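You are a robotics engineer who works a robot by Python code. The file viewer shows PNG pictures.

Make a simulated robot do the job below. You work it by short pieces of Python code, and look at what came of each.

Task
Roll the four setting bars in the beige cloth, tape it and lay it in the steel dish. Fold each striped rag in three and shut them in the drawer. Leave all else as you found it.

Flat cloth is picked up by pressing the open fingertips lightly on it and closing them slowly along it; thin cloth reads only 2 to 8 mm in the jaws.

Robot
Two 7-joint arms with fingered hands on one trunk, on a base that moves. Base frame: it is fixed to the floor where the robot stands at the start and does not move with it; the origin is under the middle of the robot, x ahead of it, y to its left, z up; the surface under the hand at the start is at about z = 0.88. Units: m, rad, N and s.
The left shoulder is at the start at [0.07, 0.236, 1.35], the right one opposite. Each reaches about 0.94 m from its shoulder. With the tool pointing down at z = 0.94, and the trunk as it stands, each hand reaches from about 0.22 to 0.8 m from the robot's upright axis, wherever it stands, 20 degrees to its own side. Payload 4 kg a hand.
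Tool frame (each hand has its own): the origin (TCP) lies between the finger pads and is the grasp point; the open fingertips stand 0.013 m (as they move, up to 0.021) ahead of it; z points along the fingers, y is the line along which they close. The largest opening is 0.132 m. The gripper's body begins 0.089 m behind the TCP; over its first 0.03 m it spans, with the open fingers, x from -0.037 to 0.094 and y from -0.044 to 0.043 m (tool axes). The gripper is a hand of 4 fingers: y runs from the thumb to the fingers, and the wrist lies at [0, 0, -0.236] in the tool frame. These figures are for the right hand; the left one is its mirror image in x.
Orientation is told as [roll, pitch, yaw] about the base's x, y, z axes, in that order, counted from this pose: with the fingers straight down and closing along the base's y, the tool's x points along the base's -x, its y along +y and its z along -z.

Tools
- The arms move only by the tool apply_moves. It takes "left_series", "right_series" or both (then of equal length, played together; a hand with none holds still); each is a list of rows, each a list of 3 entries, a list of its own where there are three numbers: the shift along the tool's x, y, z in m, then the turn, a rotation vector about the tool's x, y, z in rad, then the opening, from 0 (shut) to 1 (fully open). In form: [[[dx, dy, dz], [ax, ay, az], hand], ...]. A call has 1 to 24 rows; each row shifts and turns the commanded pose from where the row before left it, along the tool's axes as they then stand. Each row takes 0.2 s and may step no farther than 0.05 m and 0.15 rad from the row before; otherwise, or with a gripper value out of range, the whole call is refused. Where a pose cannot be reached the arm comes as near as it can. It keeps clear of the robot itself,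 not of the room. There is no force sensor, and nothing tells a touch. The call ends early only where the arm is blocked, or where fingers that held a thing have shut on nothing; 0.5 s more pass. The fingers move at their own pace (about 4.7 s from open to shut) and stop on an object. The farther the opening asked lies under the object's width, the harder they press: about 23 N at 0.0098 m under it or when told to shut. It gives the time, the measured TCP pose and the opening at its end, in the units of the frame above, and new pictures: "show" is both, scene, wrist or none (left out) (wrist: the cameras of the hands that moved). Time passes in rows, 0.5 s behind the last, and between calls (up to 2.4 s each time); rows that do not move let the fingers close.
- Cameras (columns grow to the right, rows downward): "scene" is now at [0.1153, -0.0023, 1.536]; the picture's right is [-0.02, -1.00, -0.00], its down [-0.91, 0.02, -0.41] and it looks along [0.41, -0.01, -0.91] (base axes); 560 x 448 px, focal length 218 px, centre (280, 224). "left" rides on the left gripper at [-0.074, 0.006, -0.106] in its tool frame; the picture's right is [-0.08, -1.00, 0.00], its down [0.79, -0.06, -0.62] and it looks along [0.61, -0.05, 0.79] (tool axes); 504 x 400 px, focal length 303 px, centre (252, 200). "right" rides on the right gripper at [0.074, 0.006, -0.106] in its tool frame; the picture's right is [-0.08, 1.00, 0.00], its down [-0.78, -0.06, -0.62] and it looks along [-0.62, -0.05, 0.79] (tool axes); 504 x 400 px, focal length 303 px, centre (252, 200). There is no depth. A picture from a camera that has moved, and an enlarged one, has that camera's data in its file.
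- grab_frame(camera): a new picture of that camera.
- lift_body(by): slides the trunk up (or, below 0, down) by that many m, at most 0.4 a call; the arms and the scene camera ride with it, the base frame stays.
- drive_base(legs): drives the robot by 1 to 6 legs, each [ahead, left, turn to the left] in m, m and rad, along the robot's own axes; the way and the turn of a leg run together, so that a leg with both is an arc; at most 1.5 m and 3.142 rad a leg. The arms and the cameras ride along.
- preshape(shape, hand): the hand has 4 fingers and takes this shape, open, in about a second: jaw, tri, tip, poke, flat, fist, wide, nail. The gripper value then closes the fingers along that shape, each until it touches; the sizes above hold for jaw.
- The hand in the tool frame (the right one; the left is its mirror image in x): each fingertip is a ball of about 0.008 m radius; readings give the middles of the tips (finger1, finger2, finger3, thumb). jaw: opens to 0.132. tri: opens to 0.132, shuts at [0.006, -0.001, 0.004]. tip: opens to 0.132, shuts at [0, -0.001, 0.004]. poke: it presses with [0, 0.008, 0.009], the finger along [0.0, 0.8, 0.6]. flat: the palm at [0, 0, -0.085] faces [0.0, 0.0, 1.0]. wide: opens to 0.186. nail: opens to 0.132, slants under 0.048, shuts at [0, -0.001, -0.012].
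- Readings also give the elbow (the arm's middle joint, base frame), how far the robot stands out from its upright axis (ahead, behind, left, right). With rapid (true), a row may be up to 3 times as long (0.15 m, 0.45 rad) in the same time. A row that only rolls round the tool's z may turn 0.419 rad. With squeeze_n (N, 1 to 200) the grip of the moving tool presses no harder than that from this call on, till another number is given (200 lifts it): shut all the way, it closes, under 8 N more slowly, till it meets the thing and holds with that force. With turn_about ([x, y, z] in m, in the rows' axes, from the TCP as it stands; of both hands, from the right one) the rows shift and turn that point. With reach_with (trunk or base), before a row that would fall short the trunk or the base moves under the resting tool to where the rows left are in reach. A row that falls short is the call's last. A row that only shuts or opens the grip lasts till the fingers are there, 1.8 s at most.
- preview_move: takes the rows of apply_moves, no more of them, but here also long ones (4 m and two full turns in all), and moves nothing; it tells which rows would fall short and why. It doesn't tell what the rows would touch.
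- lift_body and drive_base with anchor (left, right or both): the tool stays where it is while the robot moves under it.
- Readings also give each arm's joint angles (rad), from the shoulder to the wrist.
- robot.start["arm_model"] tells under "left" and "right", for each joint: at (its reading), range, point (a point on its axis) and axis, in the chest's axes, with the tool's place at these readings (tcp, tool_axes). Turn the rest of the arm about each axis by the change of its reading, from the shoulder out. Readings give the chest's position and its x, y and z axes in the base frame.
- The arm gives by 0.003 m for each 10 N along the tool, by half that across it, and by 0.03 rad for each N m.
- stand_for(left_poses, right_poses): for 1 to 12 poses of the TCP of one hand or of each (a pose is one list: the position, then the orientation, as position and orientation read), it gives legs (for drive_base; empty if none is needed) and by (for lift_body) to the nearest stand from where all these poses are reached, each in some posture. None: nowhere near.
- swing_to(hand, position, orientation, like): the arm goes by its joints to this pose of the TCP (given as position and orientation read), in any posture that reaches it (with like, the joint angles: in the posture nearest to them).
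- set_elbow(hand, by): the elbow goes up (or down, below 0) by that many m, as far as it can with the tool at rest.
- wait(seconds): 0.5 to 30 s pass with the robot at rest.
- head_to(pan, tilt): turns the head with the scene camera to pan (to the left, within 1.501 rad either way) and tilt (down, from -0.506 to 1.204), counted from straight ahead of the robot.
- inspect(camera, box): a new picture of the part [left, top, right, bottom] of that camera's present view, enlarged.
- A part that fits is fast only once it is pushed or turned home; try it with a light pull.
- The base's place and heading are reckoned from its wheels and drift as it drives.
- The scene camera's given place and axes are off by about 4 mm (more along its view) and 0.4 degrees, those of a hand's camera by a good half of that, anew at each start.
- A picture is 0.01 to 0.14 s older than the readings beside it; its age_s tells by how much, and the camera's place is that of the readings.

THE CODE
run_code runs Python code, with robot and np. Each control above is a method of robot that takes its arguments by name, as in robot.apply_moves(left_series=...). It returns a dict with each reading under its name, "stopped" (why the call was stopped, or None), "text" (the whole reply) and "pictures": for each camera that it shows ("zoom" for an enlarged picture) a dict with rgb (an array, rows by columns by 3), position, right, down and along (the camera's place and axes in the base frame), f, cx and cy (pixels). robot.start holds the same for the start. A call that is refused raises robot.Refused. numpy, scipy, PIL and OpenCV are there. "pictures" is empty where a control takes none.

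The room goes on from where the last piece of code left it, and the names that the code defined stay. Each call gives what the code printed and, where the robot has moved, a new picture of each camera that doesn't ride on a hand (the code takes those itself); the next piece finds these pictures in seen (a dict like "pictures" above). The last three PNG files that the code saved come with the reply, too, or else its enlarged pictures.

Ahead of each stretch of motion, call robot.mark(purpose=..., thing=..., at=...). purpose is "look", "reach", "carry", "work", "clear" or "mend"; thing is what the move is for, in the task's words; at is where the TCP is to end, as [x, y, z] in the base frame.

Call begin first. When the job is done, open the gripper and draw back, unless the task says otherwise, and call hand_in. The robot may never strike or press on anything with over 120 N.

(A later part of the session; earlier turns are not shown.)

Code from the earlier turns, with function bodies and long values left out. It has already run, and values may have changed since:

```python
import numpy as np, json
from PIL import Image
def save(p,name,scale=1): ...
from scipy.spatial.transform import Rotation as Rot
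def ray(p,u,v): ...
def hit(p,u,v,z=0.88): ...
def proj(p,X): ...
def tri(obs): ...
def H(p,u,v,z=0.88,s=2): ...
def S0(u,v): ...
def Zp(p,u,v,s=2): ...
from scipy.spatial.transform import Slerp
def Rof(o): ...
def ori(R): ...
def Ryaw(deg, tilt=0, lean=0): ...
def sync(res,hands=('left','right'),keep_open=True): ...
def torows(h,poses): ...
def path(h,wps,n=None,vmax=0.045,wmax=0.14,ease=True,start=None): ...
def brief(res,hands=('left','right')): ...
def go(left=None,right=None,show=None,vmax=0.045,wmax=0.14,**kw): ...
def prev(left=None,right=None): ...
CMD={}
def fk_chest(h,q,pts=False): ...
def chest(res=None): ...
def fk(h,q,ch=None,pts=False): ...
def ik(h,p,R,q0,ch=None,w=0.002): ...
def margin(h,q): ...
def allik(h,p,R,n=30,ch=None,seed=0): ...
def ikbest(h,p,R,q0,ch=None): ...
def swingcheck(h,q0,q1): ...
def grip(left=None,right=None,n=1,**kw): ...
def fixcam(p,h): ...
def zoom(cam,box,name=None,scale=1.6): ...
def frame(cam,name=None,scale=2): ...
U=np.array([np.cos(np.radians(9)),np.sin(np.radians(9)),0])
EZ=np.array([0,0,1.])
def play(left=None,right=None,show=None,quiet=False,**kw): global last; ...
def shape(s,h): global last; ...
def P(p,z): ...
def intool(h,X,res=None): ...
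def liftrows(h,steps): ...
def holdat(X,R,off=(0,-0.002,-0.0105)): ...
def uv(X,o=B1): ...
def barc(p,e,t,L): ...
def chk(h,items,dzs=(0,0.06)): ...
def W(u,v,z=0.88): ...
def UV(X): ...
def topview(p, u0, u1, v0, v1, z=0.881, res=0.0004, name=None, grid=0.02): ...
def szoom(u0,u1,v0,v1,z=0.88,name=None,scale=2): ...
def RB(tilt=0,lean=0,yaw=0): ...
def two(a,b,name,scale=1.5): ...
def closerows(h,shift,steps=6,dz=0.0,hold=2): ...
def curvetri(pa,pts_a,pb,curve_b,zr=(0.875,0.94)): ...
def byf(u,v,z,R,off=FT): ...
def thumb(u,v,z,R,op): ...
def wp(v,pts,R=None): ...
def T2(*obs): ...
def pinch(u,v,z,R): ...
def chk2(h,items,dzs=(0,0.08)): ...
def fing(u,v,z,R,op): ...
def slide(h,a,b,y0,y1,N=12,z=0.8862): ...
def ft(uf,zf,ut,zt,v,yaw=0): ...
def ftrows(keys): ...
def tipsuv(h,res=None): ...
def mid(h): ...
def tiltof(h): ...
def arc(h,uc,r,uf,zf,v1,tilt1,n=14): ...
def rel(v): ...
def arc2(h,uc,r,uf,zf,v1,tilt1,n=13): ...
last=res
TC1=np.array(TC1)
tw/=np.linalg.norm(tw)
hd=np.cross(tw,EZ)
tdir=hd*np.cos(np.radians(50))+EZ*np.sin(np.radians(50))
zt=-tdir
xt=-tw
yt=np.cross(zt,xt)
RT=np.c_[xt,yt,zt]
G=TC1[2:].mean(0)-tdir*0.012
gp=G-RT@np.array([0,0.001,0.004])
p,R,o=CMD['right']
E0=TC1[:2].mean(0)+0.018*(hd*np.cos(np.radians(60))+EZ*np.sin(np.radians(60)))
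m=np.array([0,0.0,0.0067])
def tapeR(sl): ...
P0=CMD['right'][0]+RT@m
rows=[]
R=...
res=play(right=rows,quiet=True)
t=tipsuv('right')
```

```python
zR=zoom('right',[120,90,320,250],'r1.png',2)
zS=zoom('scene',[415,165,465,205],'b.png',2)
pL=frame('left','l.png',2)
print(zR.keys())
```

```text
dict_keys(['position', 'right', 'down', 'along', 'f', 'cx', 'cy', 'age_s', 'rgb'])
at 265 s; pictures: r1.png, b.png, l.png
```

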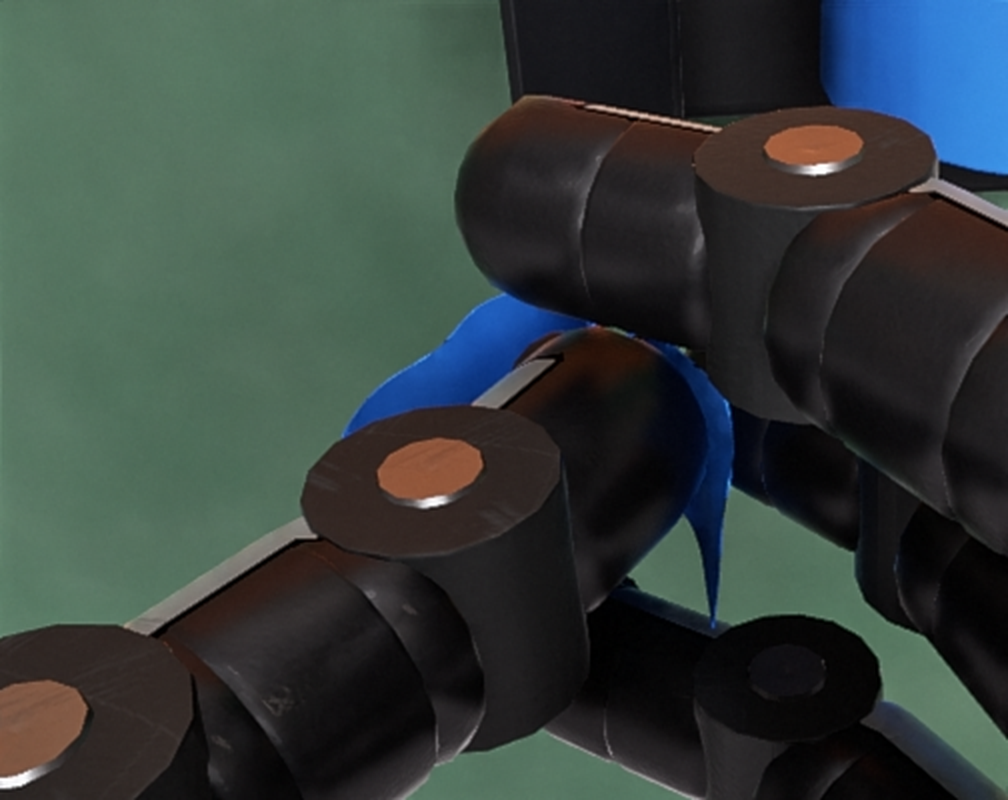

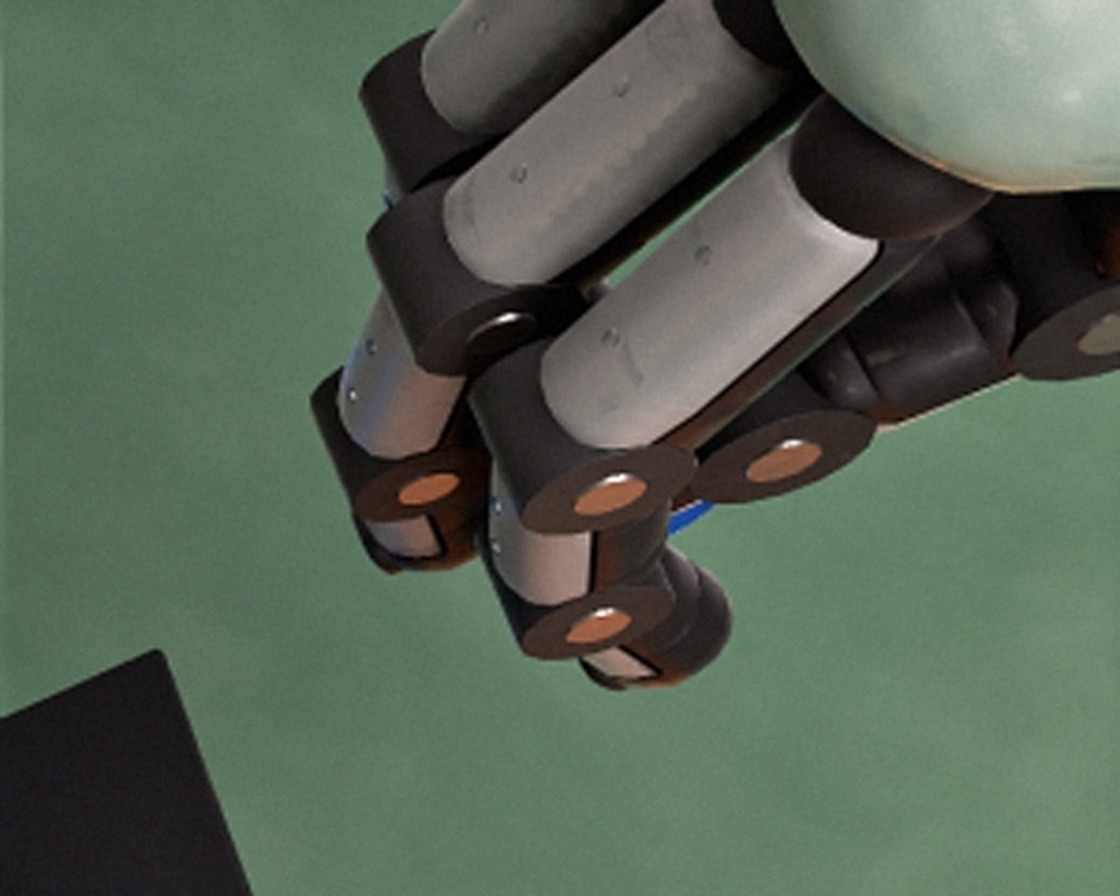

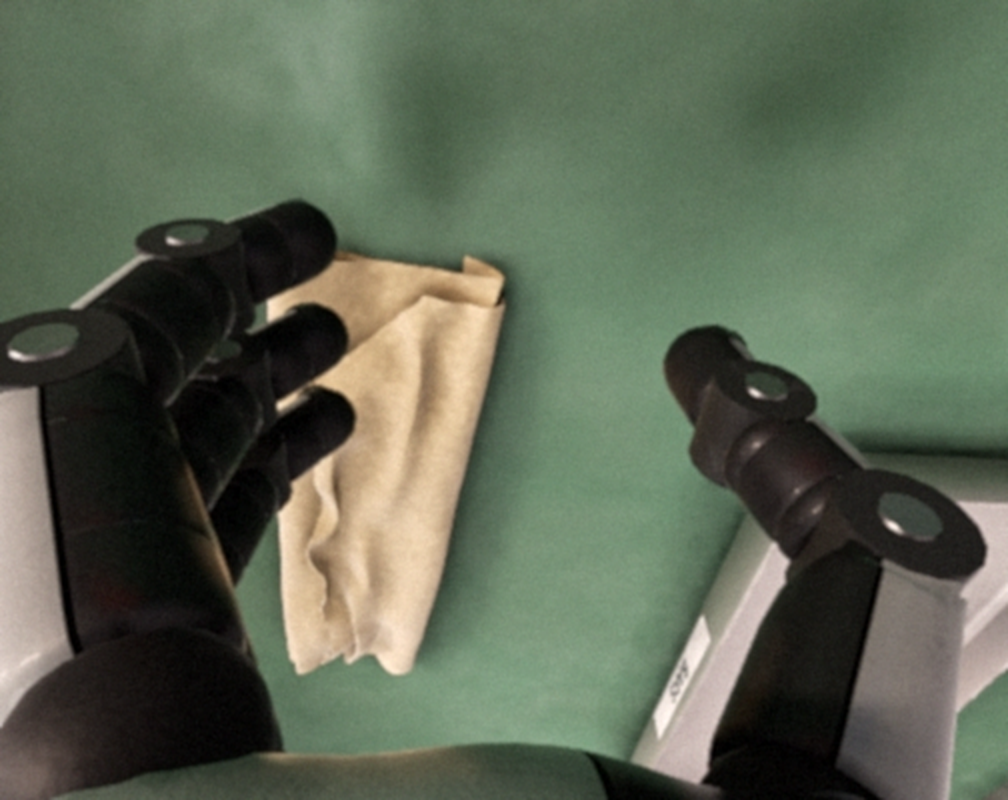

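```python
ims=[zoom('right',[120,90,320,250]) for i in range(4)]
print([a['age_s'] for a in ims])
im=np.vstack([np.hstack([ims[0]['rgb'],ims[1]['rgb']]),np.hstack([ims[2]['rgb'],ims[3]['rgb']])]).astype('uint8');Image.fromarray(im).save('a.png')
```

```text
[0.023, 0.023, 0.023, 0.023]
at 265 s; pictures: a.png
```

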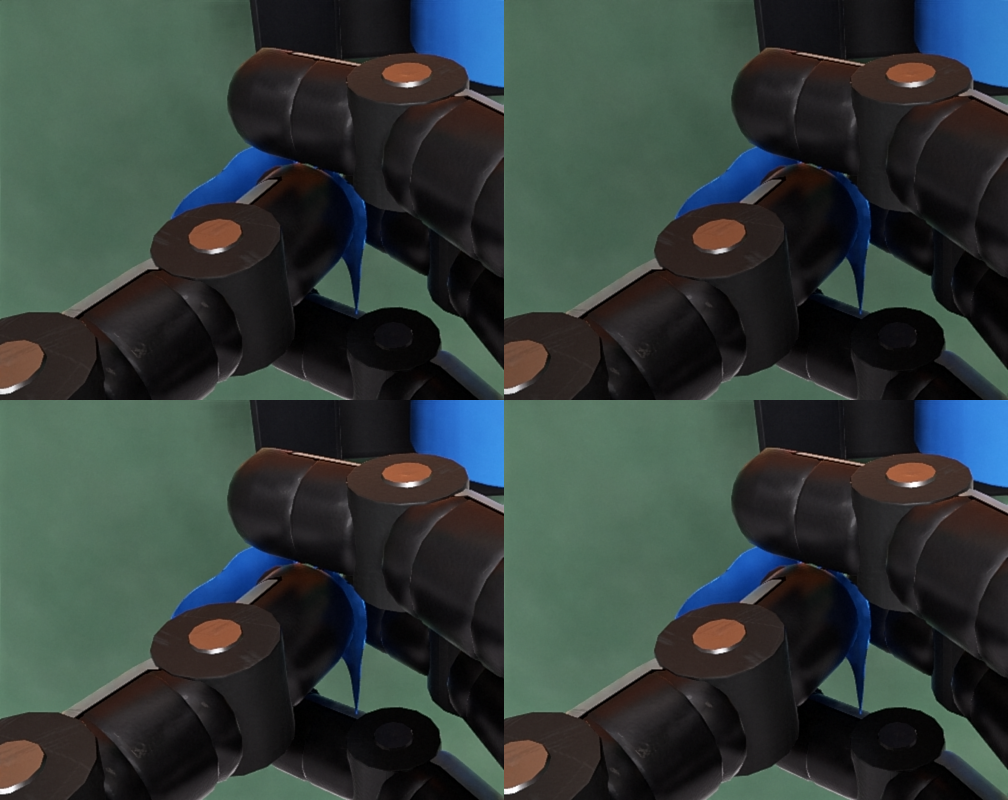

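```python
RA=RB(-45,yaw=-7)
robot.mark(purpose='carry',thing='tape',at=list(W(0.02,-0.03,0.965)))
Rm=Slerp([0,1],Rot.from_matrix(np.array([CMD['right'][1],RA])))(0.55).as_matrix()
res=go(right=[(W(0.08,-0.23,1.04),Rm,0.0),(W(0.02,-0.035,0.975),RA,0.0)],quiet=True,vmax=0.04,wmax=0.12)
brief(res,('right',))
pR=frame('right');pL=frame('left');two(pL,pR,'w.png')
zS=szoom(-0.08,0.12,-0.13,0.08,z=0.95,name='b.png')
```

```text
right pos [0.3309 0.0942 0.9744] err mm [-0.3  0.6 -0.6] ori [44.9  0.  92. ] open 0.0 
   tips [[0.0225, -0.0041, 0.0028], [0.0001, 0.01, 0.009], [-0.0233, -0.0085, 0.0012], [0.0003, -0.0039, 0.0026]] 
   q [1.555, 0.119, -2.089, 1.466, -1.134, 0.813, -0.119] elb [0.4429, -0.1362, 1.36]
t 268.9 chest [-0.0045, 0.044, 1.3804] base [-0.0081, 0.0456, 0.162]
at 269 s; pictures: scene, w.png, b.png
```

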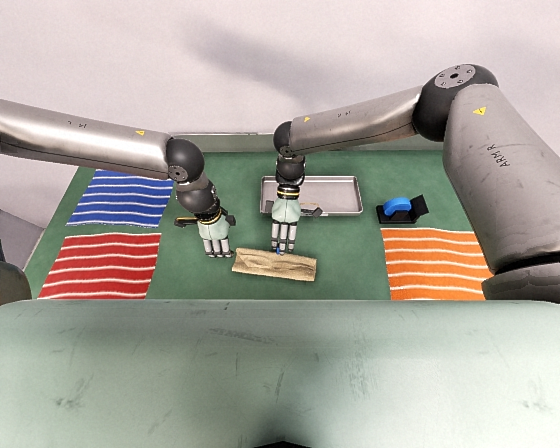

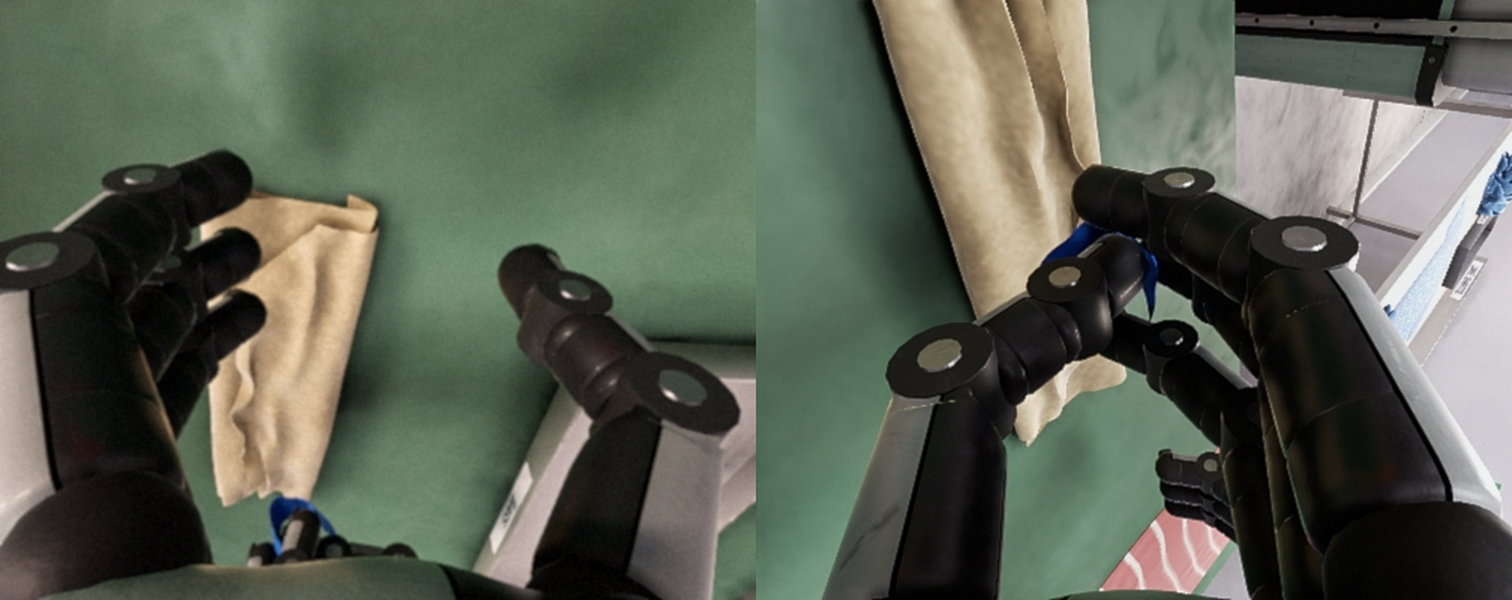

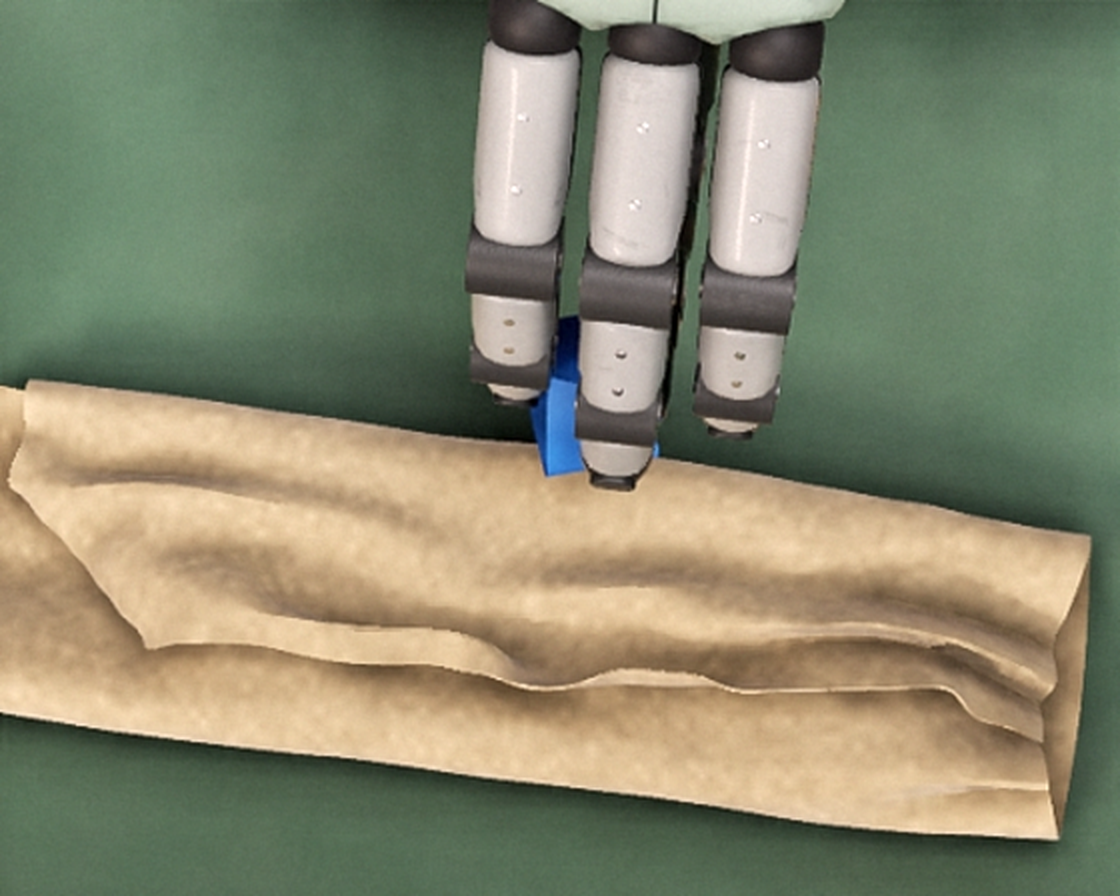

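```python
a=zoom('left',[150,310,250,390],'a.png',2)
b=zoom('right',[160,120,300,230],'b.png',2)
```

```text
at 269 s; pictures: a.png, b.png
```

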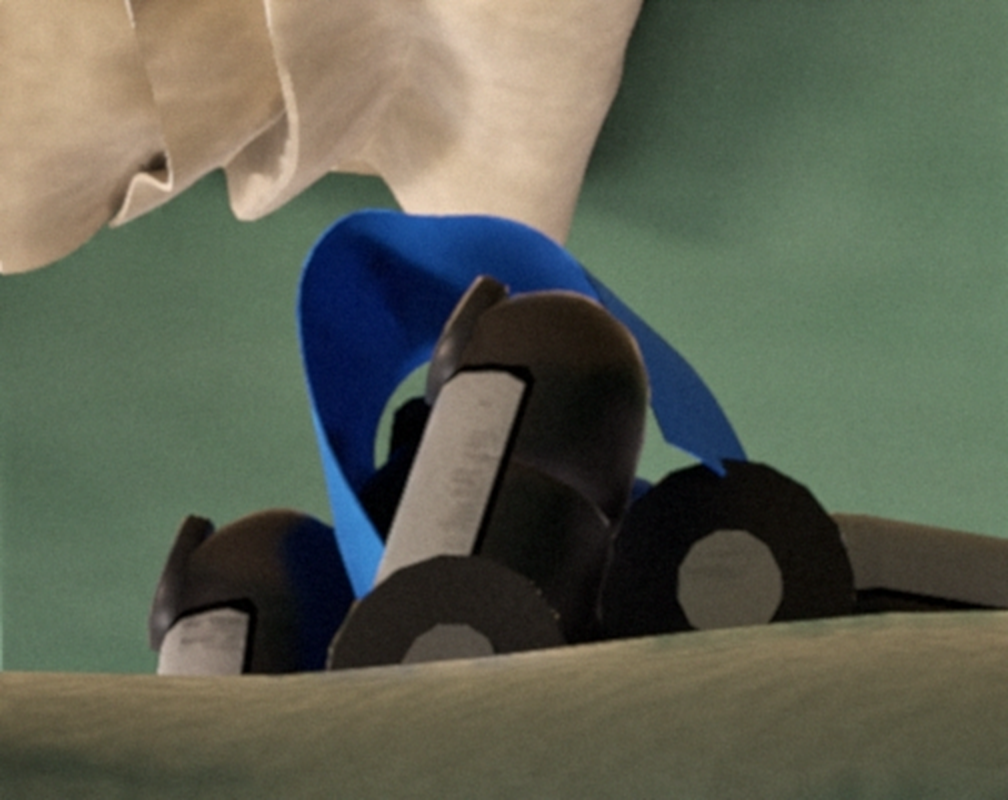

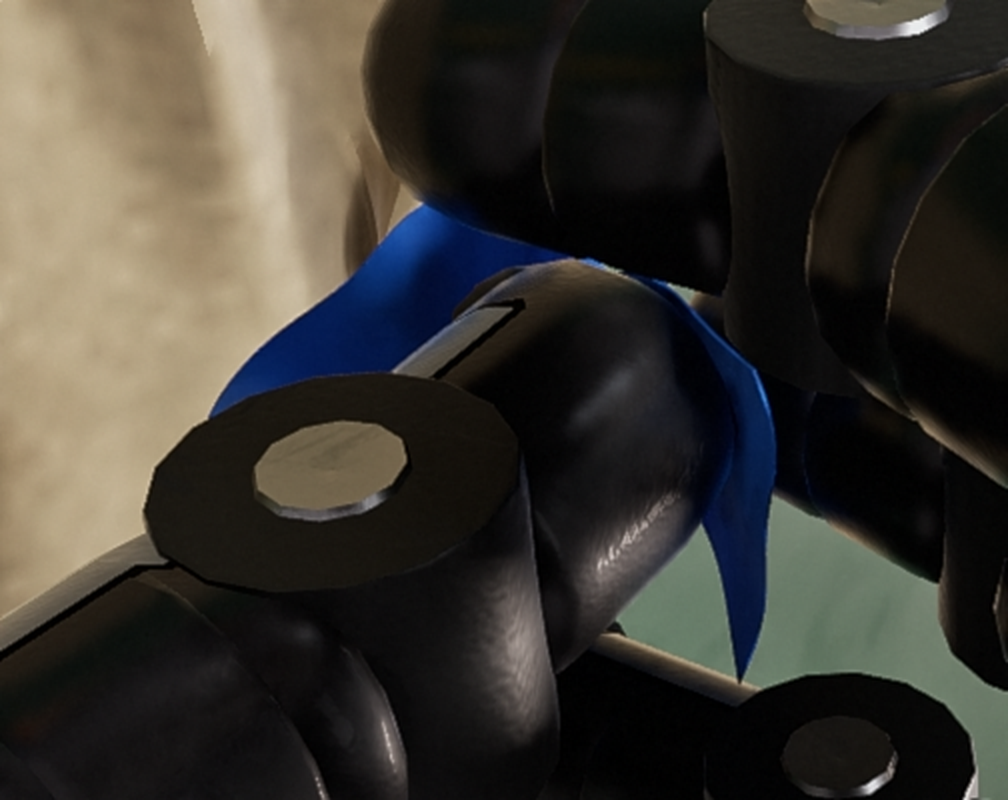

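```python
Rr_=Rof(last['right_orientation']);pr_=np.array(last['right_position'])
def onx(p,px,x,s=2):
    o,d=ray(p,px[0]/s,px[1]/s);ot=Rr_.T@(o-pr_);dt=Rr_.T@d
    return ot+dt*(x-ot[0])/dt[0]
for t in last['right_fingertips']: print('tip',t,proj(a,pr_+Rr_@np.array(t))*2,proj(b,pr_+Rr_@np.array(t))*2)
# offset of the left camera's view, from finger3 (555,380) and finger2 (270,590)
o3=np.array([555,380])-proj(a,pr_+Rr_@np.array(last['right_fingertips'][2]))*2
o2=np.array([265,592])-proj(a,pr_+Rr_@np.array(last['right_fingertips'][1]))*2
print(o3,o2);off=(o3+o2)/2
for nm,px in (('near edge',(350,590)),('',(310,400)),('',(300,290)),('',(400,210)),('',(520,225)),('',(600,300)),('',(650,400)),('corner',(665,440)),('notch',(725,472)),('hub',(730,585))):
    print(nm,px,np.round(onx(a,np.array(px)-off,-0.016)*1000,1),np.round(onx(a,np.array(px)-off,-0.009)*1000,1))
for nm,px in (('far edge',(380,470)),('',(385,410)),('',(430,360)),('',(590,275)),('',(690,370)),('',(745,460))):
    print(nm,px,np.round(onx(a,np.array(px)-off,0.008)*1000,1))
for px in ((740,683),(772,420),(755,365),(420,205),(330,295),(250,355),(210,415),(330,470)):
    print('R',px,[np.round(onx(b,px,x)*1000,1) for x in (0.012,0.006,-0.014)])
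```

```text
tip [0.0225, -0.0041, 0.0028] [438.0696 748.3821] [548.9328  99.5606]
tip [0.0001, 0.01, 0.009] [262.6484 694.0004] [818.0099 369.9528]
tip [-0.0233, -0.0085, 0.0012] [546.9236 477.8145] [558.5344 749.9166]
tip [0.0003, -0.0039, 0.0026] [459.6067 638.7382] [593.001  440.3785]
[  8.0764 -97.8145] [   2.3516 -102.0004]
near edge (350, 590) [-16.    9.4   0.8] [-9.   7.5  2.7]
 (310, 400) [-16.    4.   13.7] [-9.  2. 16.]
 (300, 290) [-16.  -0.  21.] [-9.  -2.2 23.6]
 (400, 210) [-16.   -9.7  21.4] [ -9.  -12.1  23.9]
 (520, 225) [-16.  -16.3  14.4] [ -9.  -18.9  16.8]
 (600, 300) [-16.  -17.6   5.7] [ -9.  -20.2   7.8]
 (650, 400) [-16.  -15.8  -2.8] [ -9.  -18.4  -0.9]
corner (665, 440) [-16.  -14.8  -5.8] [ -9.  -17.4  -4.1]
notch (725, 472) [-16.  -16.9 -10.6] [ -9.  -19.5  -8.9]
hub (730, 585) [-16.  -12.  -16.9] [ -9.  -14.5 -15.5]
far edge (380, 470) [ 8.  -4.  13.4]
 (385, 410) [ 8.  -7.1 17. ]
 (430, 360) [  8.  -12.4  18. ]
 (590, 275) [  8.  -27.2  15.1]
 (690, 370) [  8.  -28.9   3.3]
 (745, 460) [  8.  -27.7  -5.3]
R (740, 683) [array([ 12. ,   4.5, -34.1]), array([  6. ,   4.4, -27.1]), array([-14. ,   4. ,  -3.9])]
R (772, 420) [array([ 12. ,   6.8, -13.9]), array([ 6. ,  6.8, -5. ]), array([-14. ,   7.1,  24.7])]
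R (755, 365) [array([12. ,  6.1, -8.6]), array([6. , 6.1, 0.8]), array([-14. ,   6.2,  32.2])]
R (420, 205) [array([ 12. , -13.4,  11.8]), array([  6. , -15.3,  23.2]), array([-14. , -21.5,  61.1])]
R (330, 295) [array([ 12. , -17.7,   1.8]), array([  6. , -20. ,  12.2]), array([-14. , -27.6,  46.9])]
R (250, 355) [array([ 12. , -21.5,  -4.1]), array([  6. , -24.1,   5.7]), array([-14. , -32.9,  38.5])]
R (210, 415) [array([ 12. , -22.8,  -9.9]), array([  6. , -25.5,  -0.6]), array([-14. , -34.7,  30.4])]
R (330, 470) [array([ 12. , -15.7, -15.7]), array([  6. , -17.7,  -7. ]), array([-14. , -24.7,  22.1])]
at 269 s; pictures: none, as the robot has not moved
```

```python
R30=RB(-30,yaw=-4)
robot.mark(purpose='mend',thing='tape: free its end from the thumb',at=list(W(0.072,-0.03,0.8985)))
res=go(right=[(W(0.062,-0.03,0.925),R30,0.0,3),(W(0.070,-0.03,0.8990),R30,0.0,4)],quiet=True)
brief(res,('right',))
def looktape(name,half=42):
    pL=frame('left');X=np.array(last['right_position']);c=proj(pL,X)
    a=zoom('left',[c[0]-half*1.26,max(0,c[1]-half-6),c[0]+half*1.26,min(400,c[1]+half-6)])
    b=zoom('right',[160,110,310,230]);two(a,b,name);return a,b
a,b=looktape('a.png')
```

```text
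right pos [0.3793 0.1072 0.8987] err mm [-0.5  0.9 -0.3] ori [29.8  0.3 94.8] open 0.0 
   tips [[0.0225, -0.0041, 0.0028], [0.0001, 0.01, 0.009], [-0.0233, -0.0085, 0.0012], [0.0003, -0.0039, 0.0026]] 
   q [1.504, 0.028, -2.168, 1.351, -1.051, 0.569, -0.155] elb [0.4371, -0.1071, 1.3401]
t 270.7 chest [-0.0046, 0.0451, 1.3805] base [-0.0081, 0.0456, 0.162]
at 271 s; pictures: scene, a.png
```

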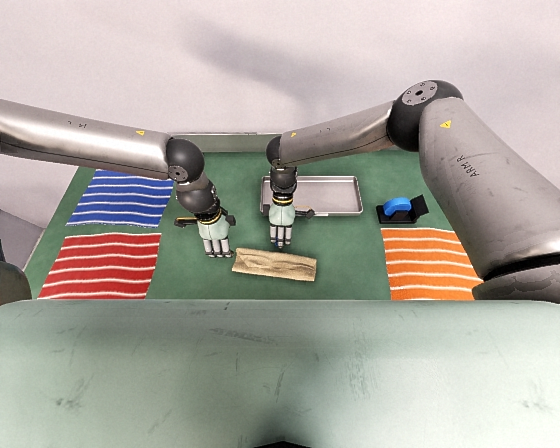

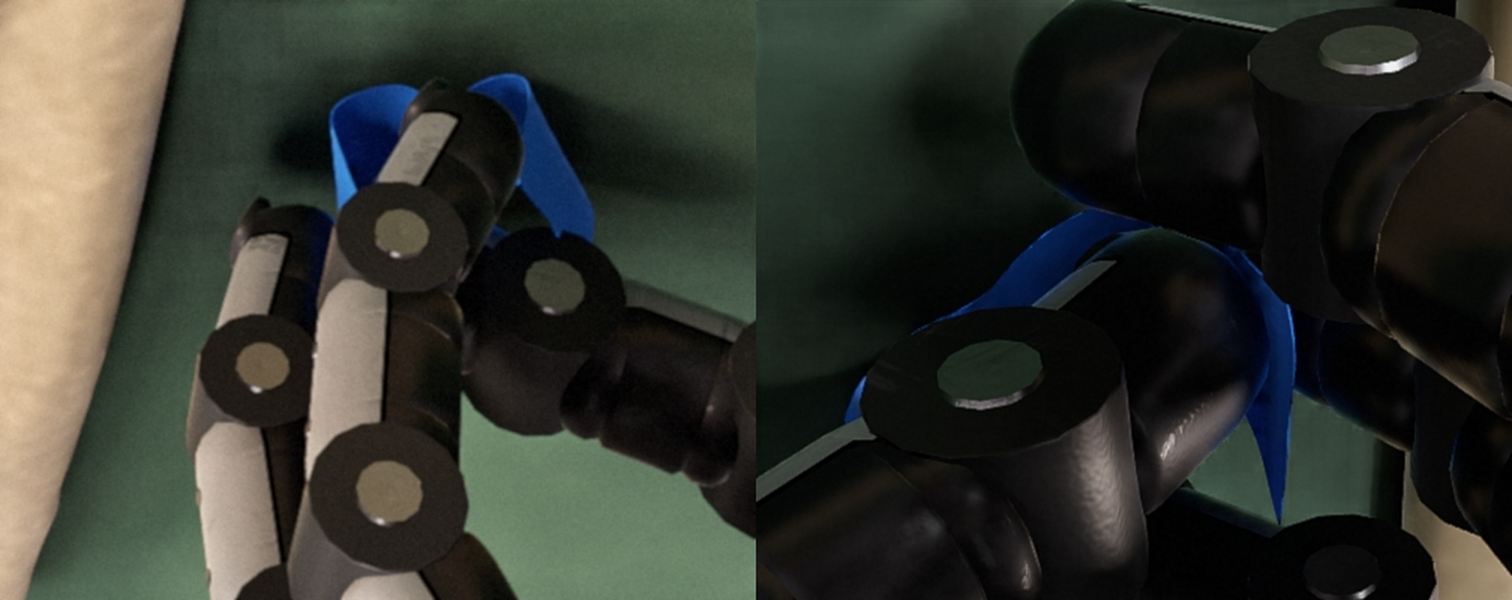

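```python
p,R,o=CMD['right']
res=play(right=[(p+U*s-EZ*0.001,R,0.0) for s in (0.003,0.008,0.014,0.020)],quiet=True)
a,b=looktape('a.png')
```

```text
at 272 s; pictures: scene, a.png
```

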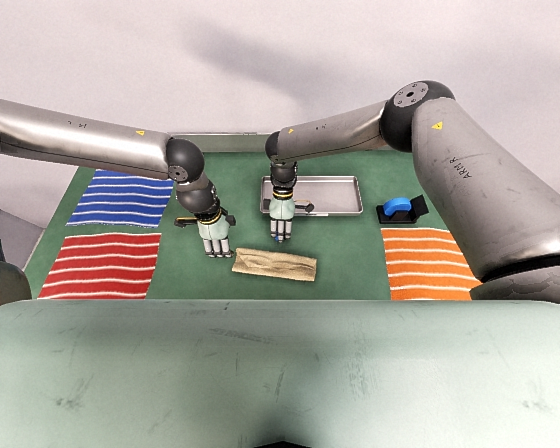

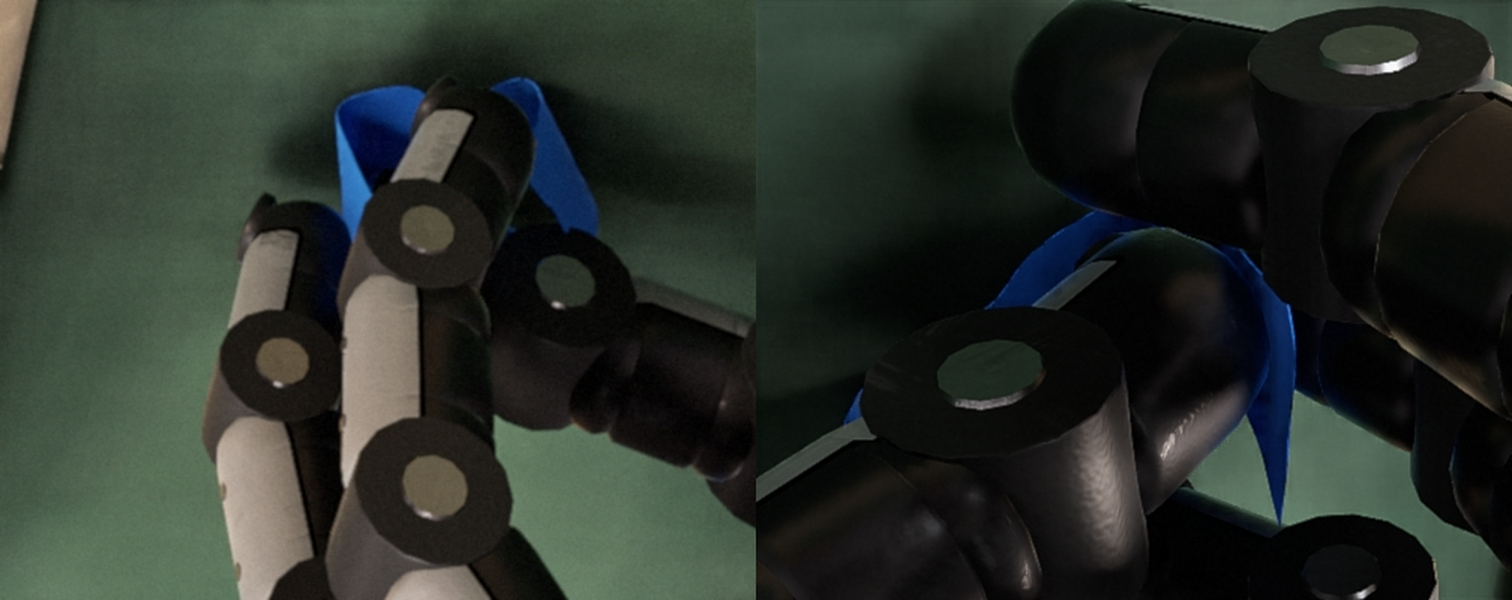

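```python
robot.mark(purpose='mend',thing='tape: let it spring straight',at=list(W(0.03,-0.025,0.98)))
pl,Rl,ol=CMD['left']
res=go(right=[(W(0.075,-0.028,0.945),R30,0.0,2),(W(0.03,-0.025,0.982),R30,0.0,3)],left=[(W(0.035,0.150,1.01),Rl,ol*0.132,5)],quiet=True)
a,b=looktape('a.png',50)
p,R,o=CMD['right']
res=play(right=[(p+R[:,1]*s,R,o_/0.132) for s,o_ in ((0.002,0.013),(0.005,0.018),(0.008,0.024),(0.011,0.030),(0.014,0.036))],quiet=True)
print(res['stopped'],res['right_fingertips'])
pL=frame('left');pR=frame('right');two(pL,pR,'w.png')
c=proj(pL,np.array(last['right_position'])-EZ*0.025)
a=zoom('left',[c[0]-76,c[1]-60,c[0]+76,min(400,c[1]+60)],'b.png',2)
```

```text
None [[0.0225, 0.0203, 0.0049], [-0.0002, 0.0199, 0.0054], [-0.0226, 0.0199, 0.0054], [0.0, -0.0211, 0.0043]]
at 276 s; pictures: scene, a.png, w.png, b.png
```

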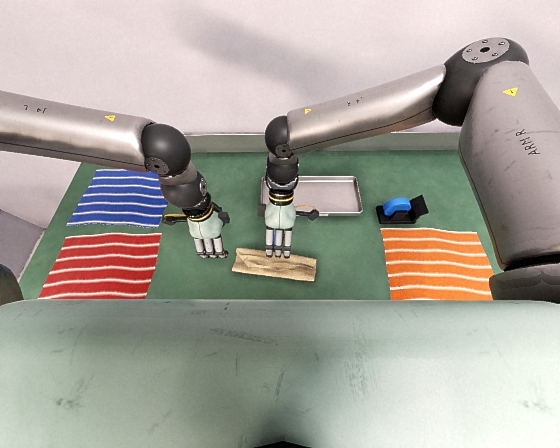

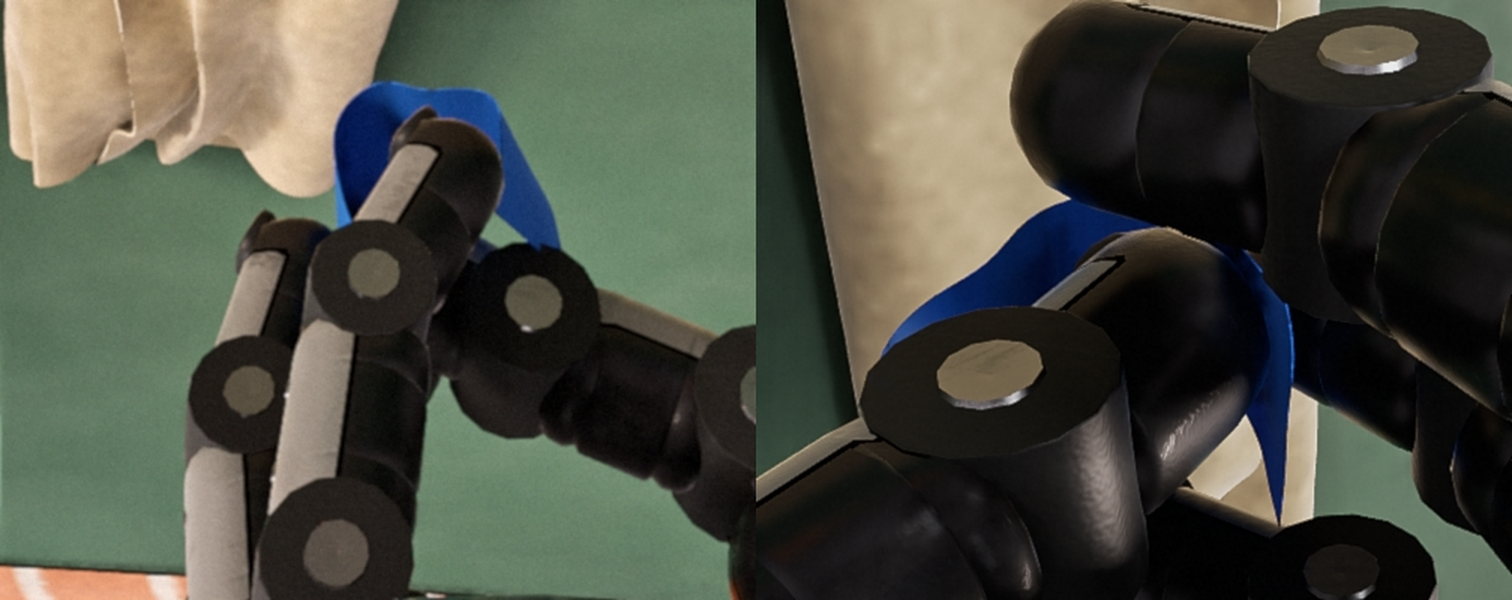

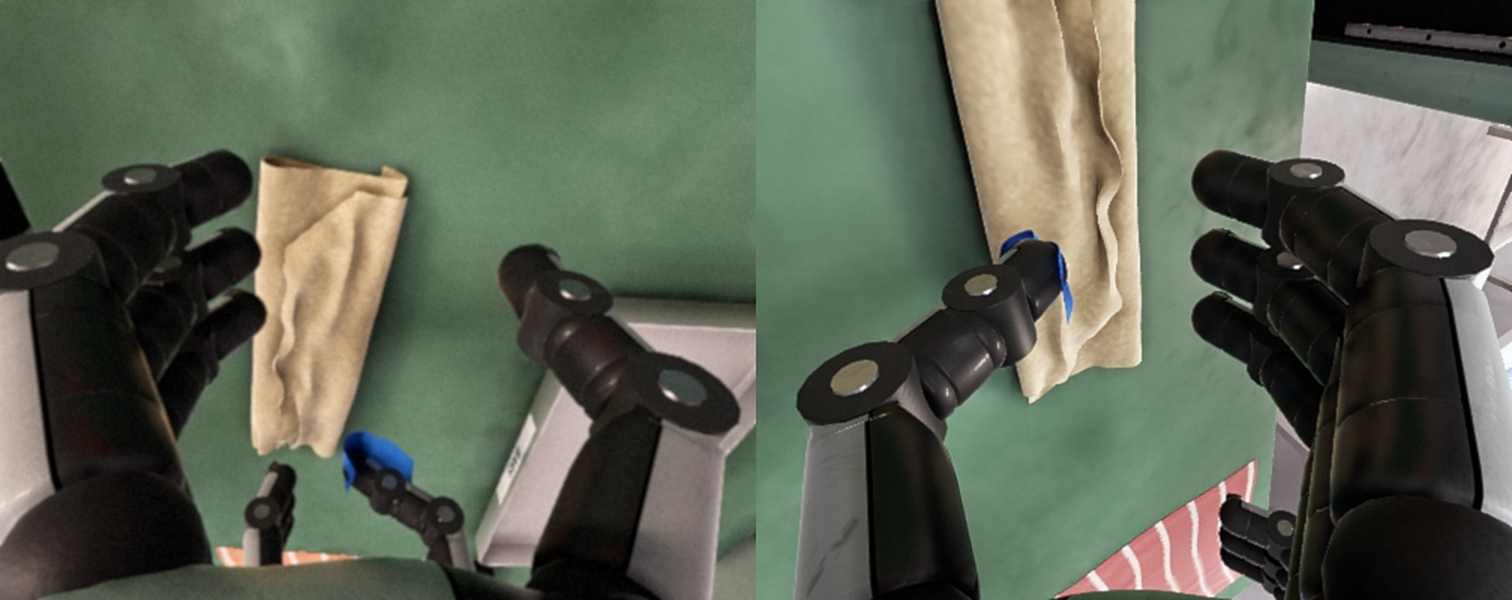

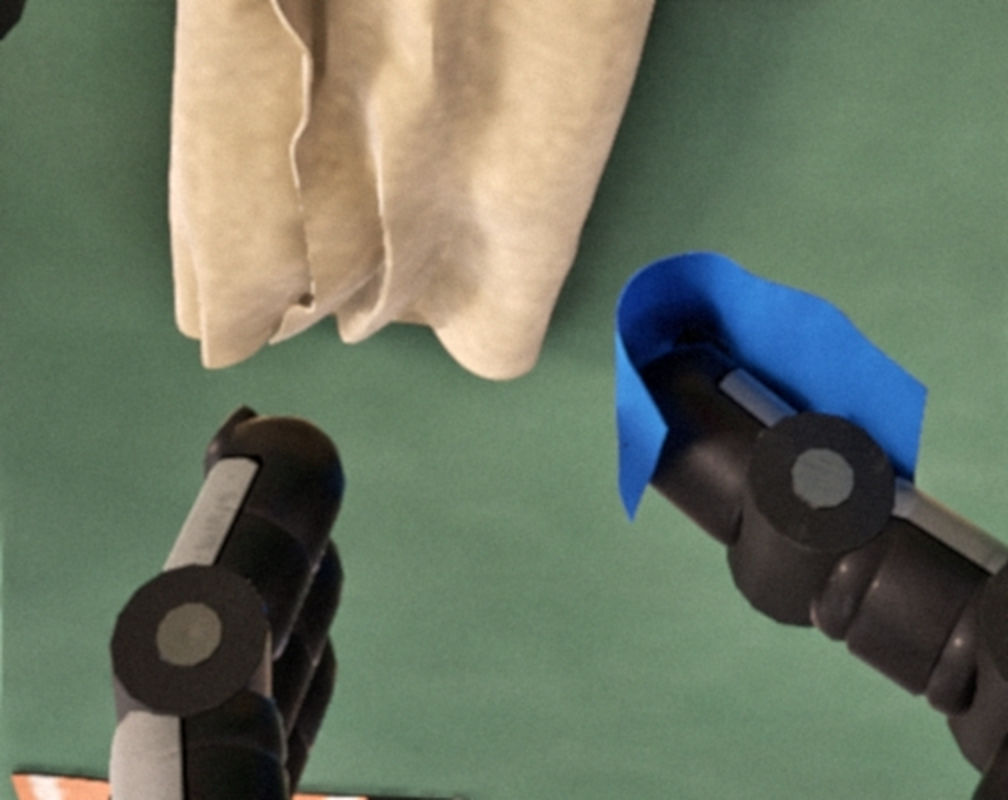

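```python
a=zoom('left',[215,275,305,346],'a.png',2)
b=zoom('right',[130,135,240,225],'b.png',2)
c=szoom(-0.03,0.08,-0.08,0.03,z=0.97,name='c.png')
print(last['right_fingertips'],UV(np.array(last['right_position'])))
```

```text
[[0.0225, 0.0203, 0.0049], [-0.0002, 0.0199, 0.0054], [-0.0226, 0.0199, 0.0054], [0.0, -0.0211, 0.0043]] [ 0.0177 -0.0241  0.9887]
at 276 s; pictures: a.png, b.png, c.png
```

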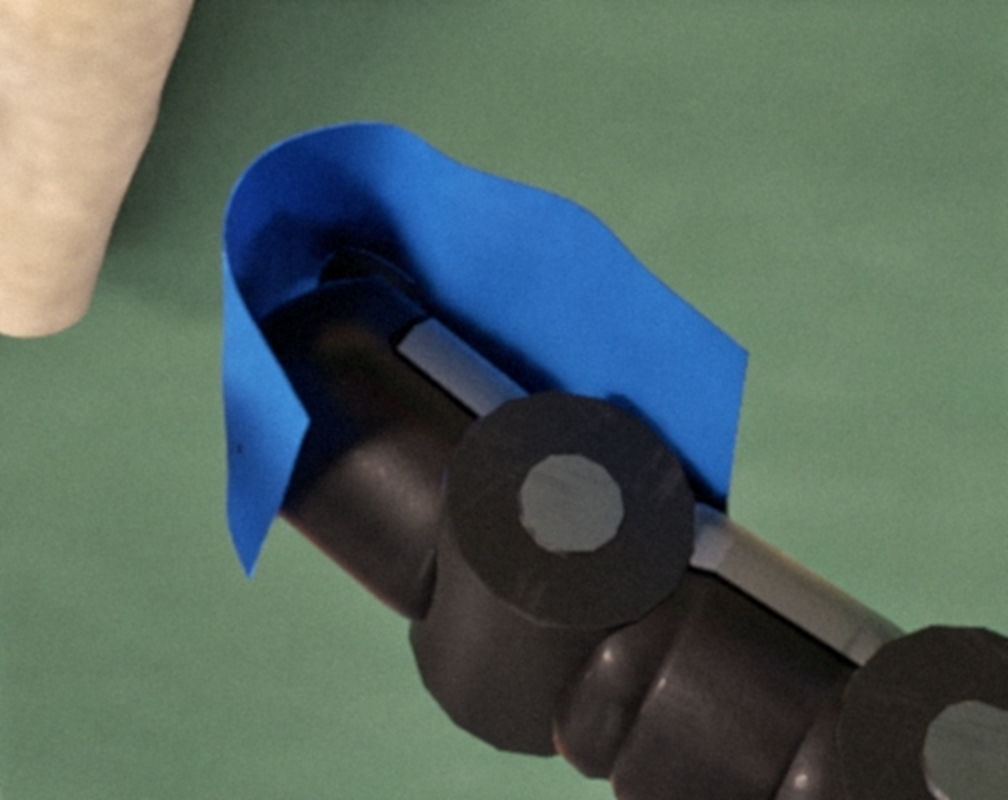

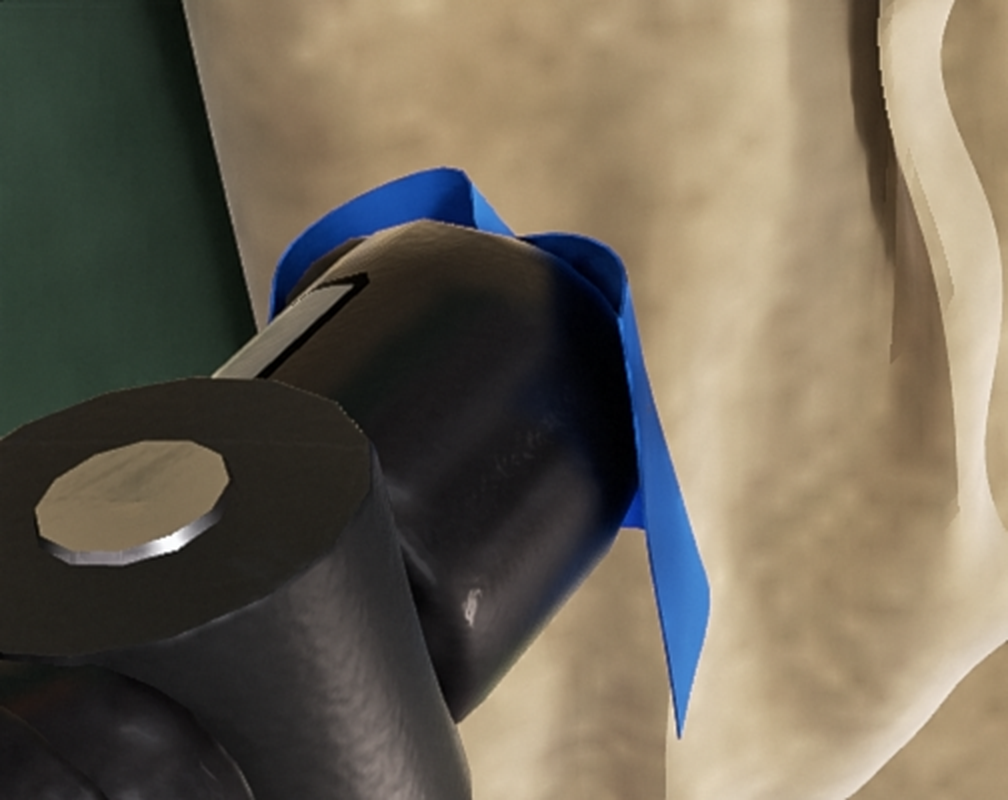

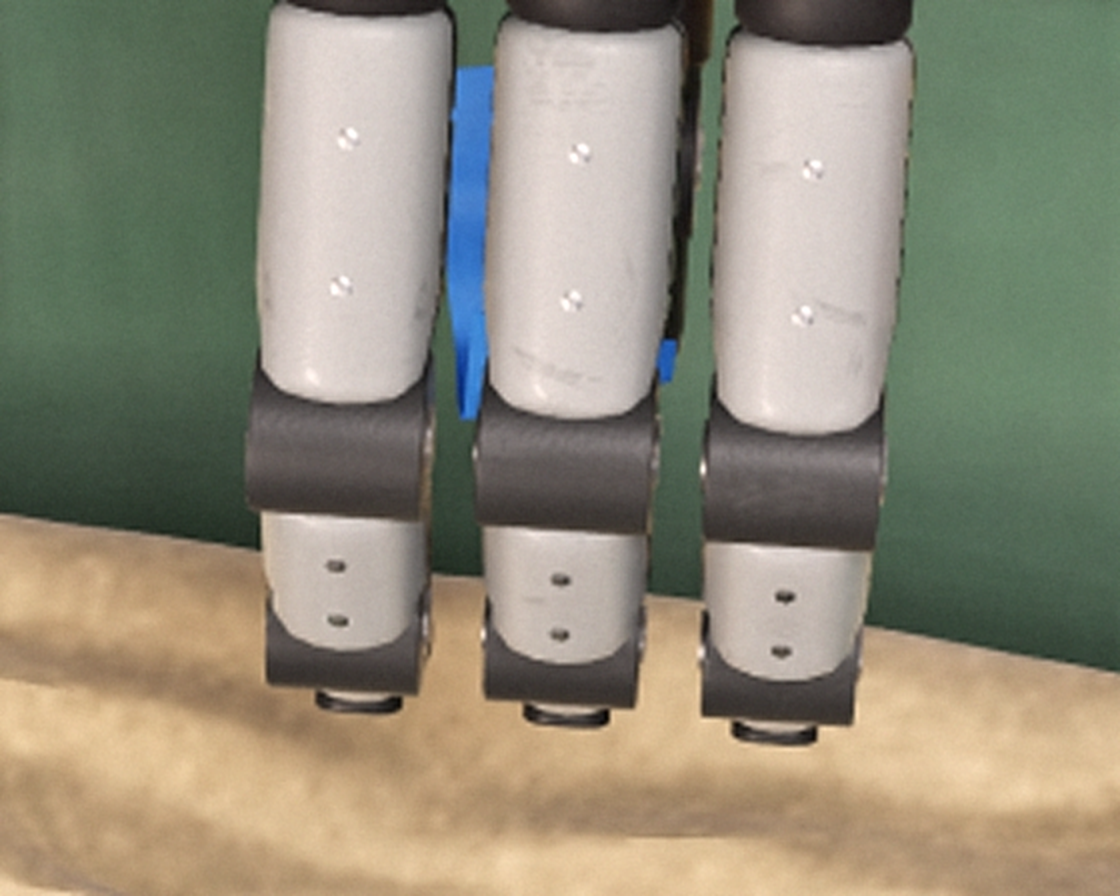

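```python
aL0=a
Rr_=Rof(last['right_orientation']);pr_=np.array(last['right_position'])
print([np.round(x*1000,1) for x in tipsuv('right')])
RH=RB(0,lean=60);opL=0.10
tgt=thumb(0.058,0.040,0.995,RH,opL)
q,e=ikbest('left',tgt,RH,np.array(last['left_joint angles']));print(q,e,margin('left',q).min())
prev(left=[(tgt,RH)])
```

```text
[array([ -4. , -45. , 994.6]), array([ -2.2, -22.3, 993.9]), array([ -0.6,  -0. , 993.8]), array([ 33.8, -25.3, 974.5])]
[ 0.5691  1.2168 -1.2417  2.2128 -0.5151  0.1944 -0.918 ] 3.3793601309376274e-05 0.300428244210591
every row is in reach
left fingertips at the last pose, as now bent (base frame): [[0.253, 0.168, 0.975], [0.255, 0.156, 0.995], [0.257, 0.145, 1.015], [0.342, 0.171, 0.995]]
at 276 s; pictures: scene
```

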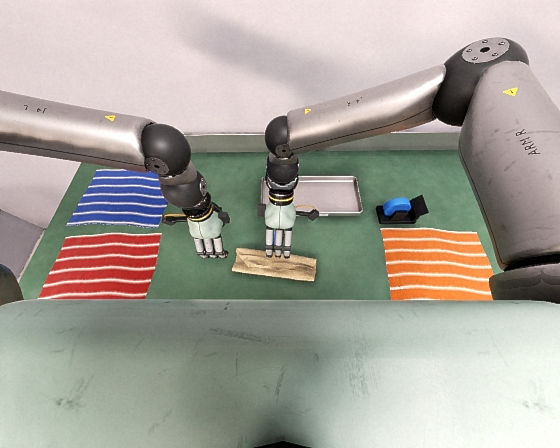

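```python
tgt=thumb(0.060,0.040,1.003,RH,opL)
robot.mark(purpose='mend',thing='tape: hook its end off the right thumb',at=list(tgt))
res=go(left=[(tgt,RH,opL)],quiet=True)
print(res['stopped'],[np.round(x*1000,1) for x in tipsuv('left')])
pL=frame('left','l.png',2)
c=proj(pL,W(0.042,-0.022,0.975))
a=zoom('left',[c[0]-76,c[1]-60,c[0]+76,min(400,c[1]+60)],'a.png',2)
print(UV(pL['position']))
```

```text
None [array([-57.8,  50.5, 984.2]), array([ -58.1,   37.7, 1003.1]), array([ -58. ,   26.8, 1024.2]), array([  58.7,   40.3, 1004.8])]
[-0.006   0.1783  0.9934]
at 278 s; pictures: scene, l.png, a.png
```

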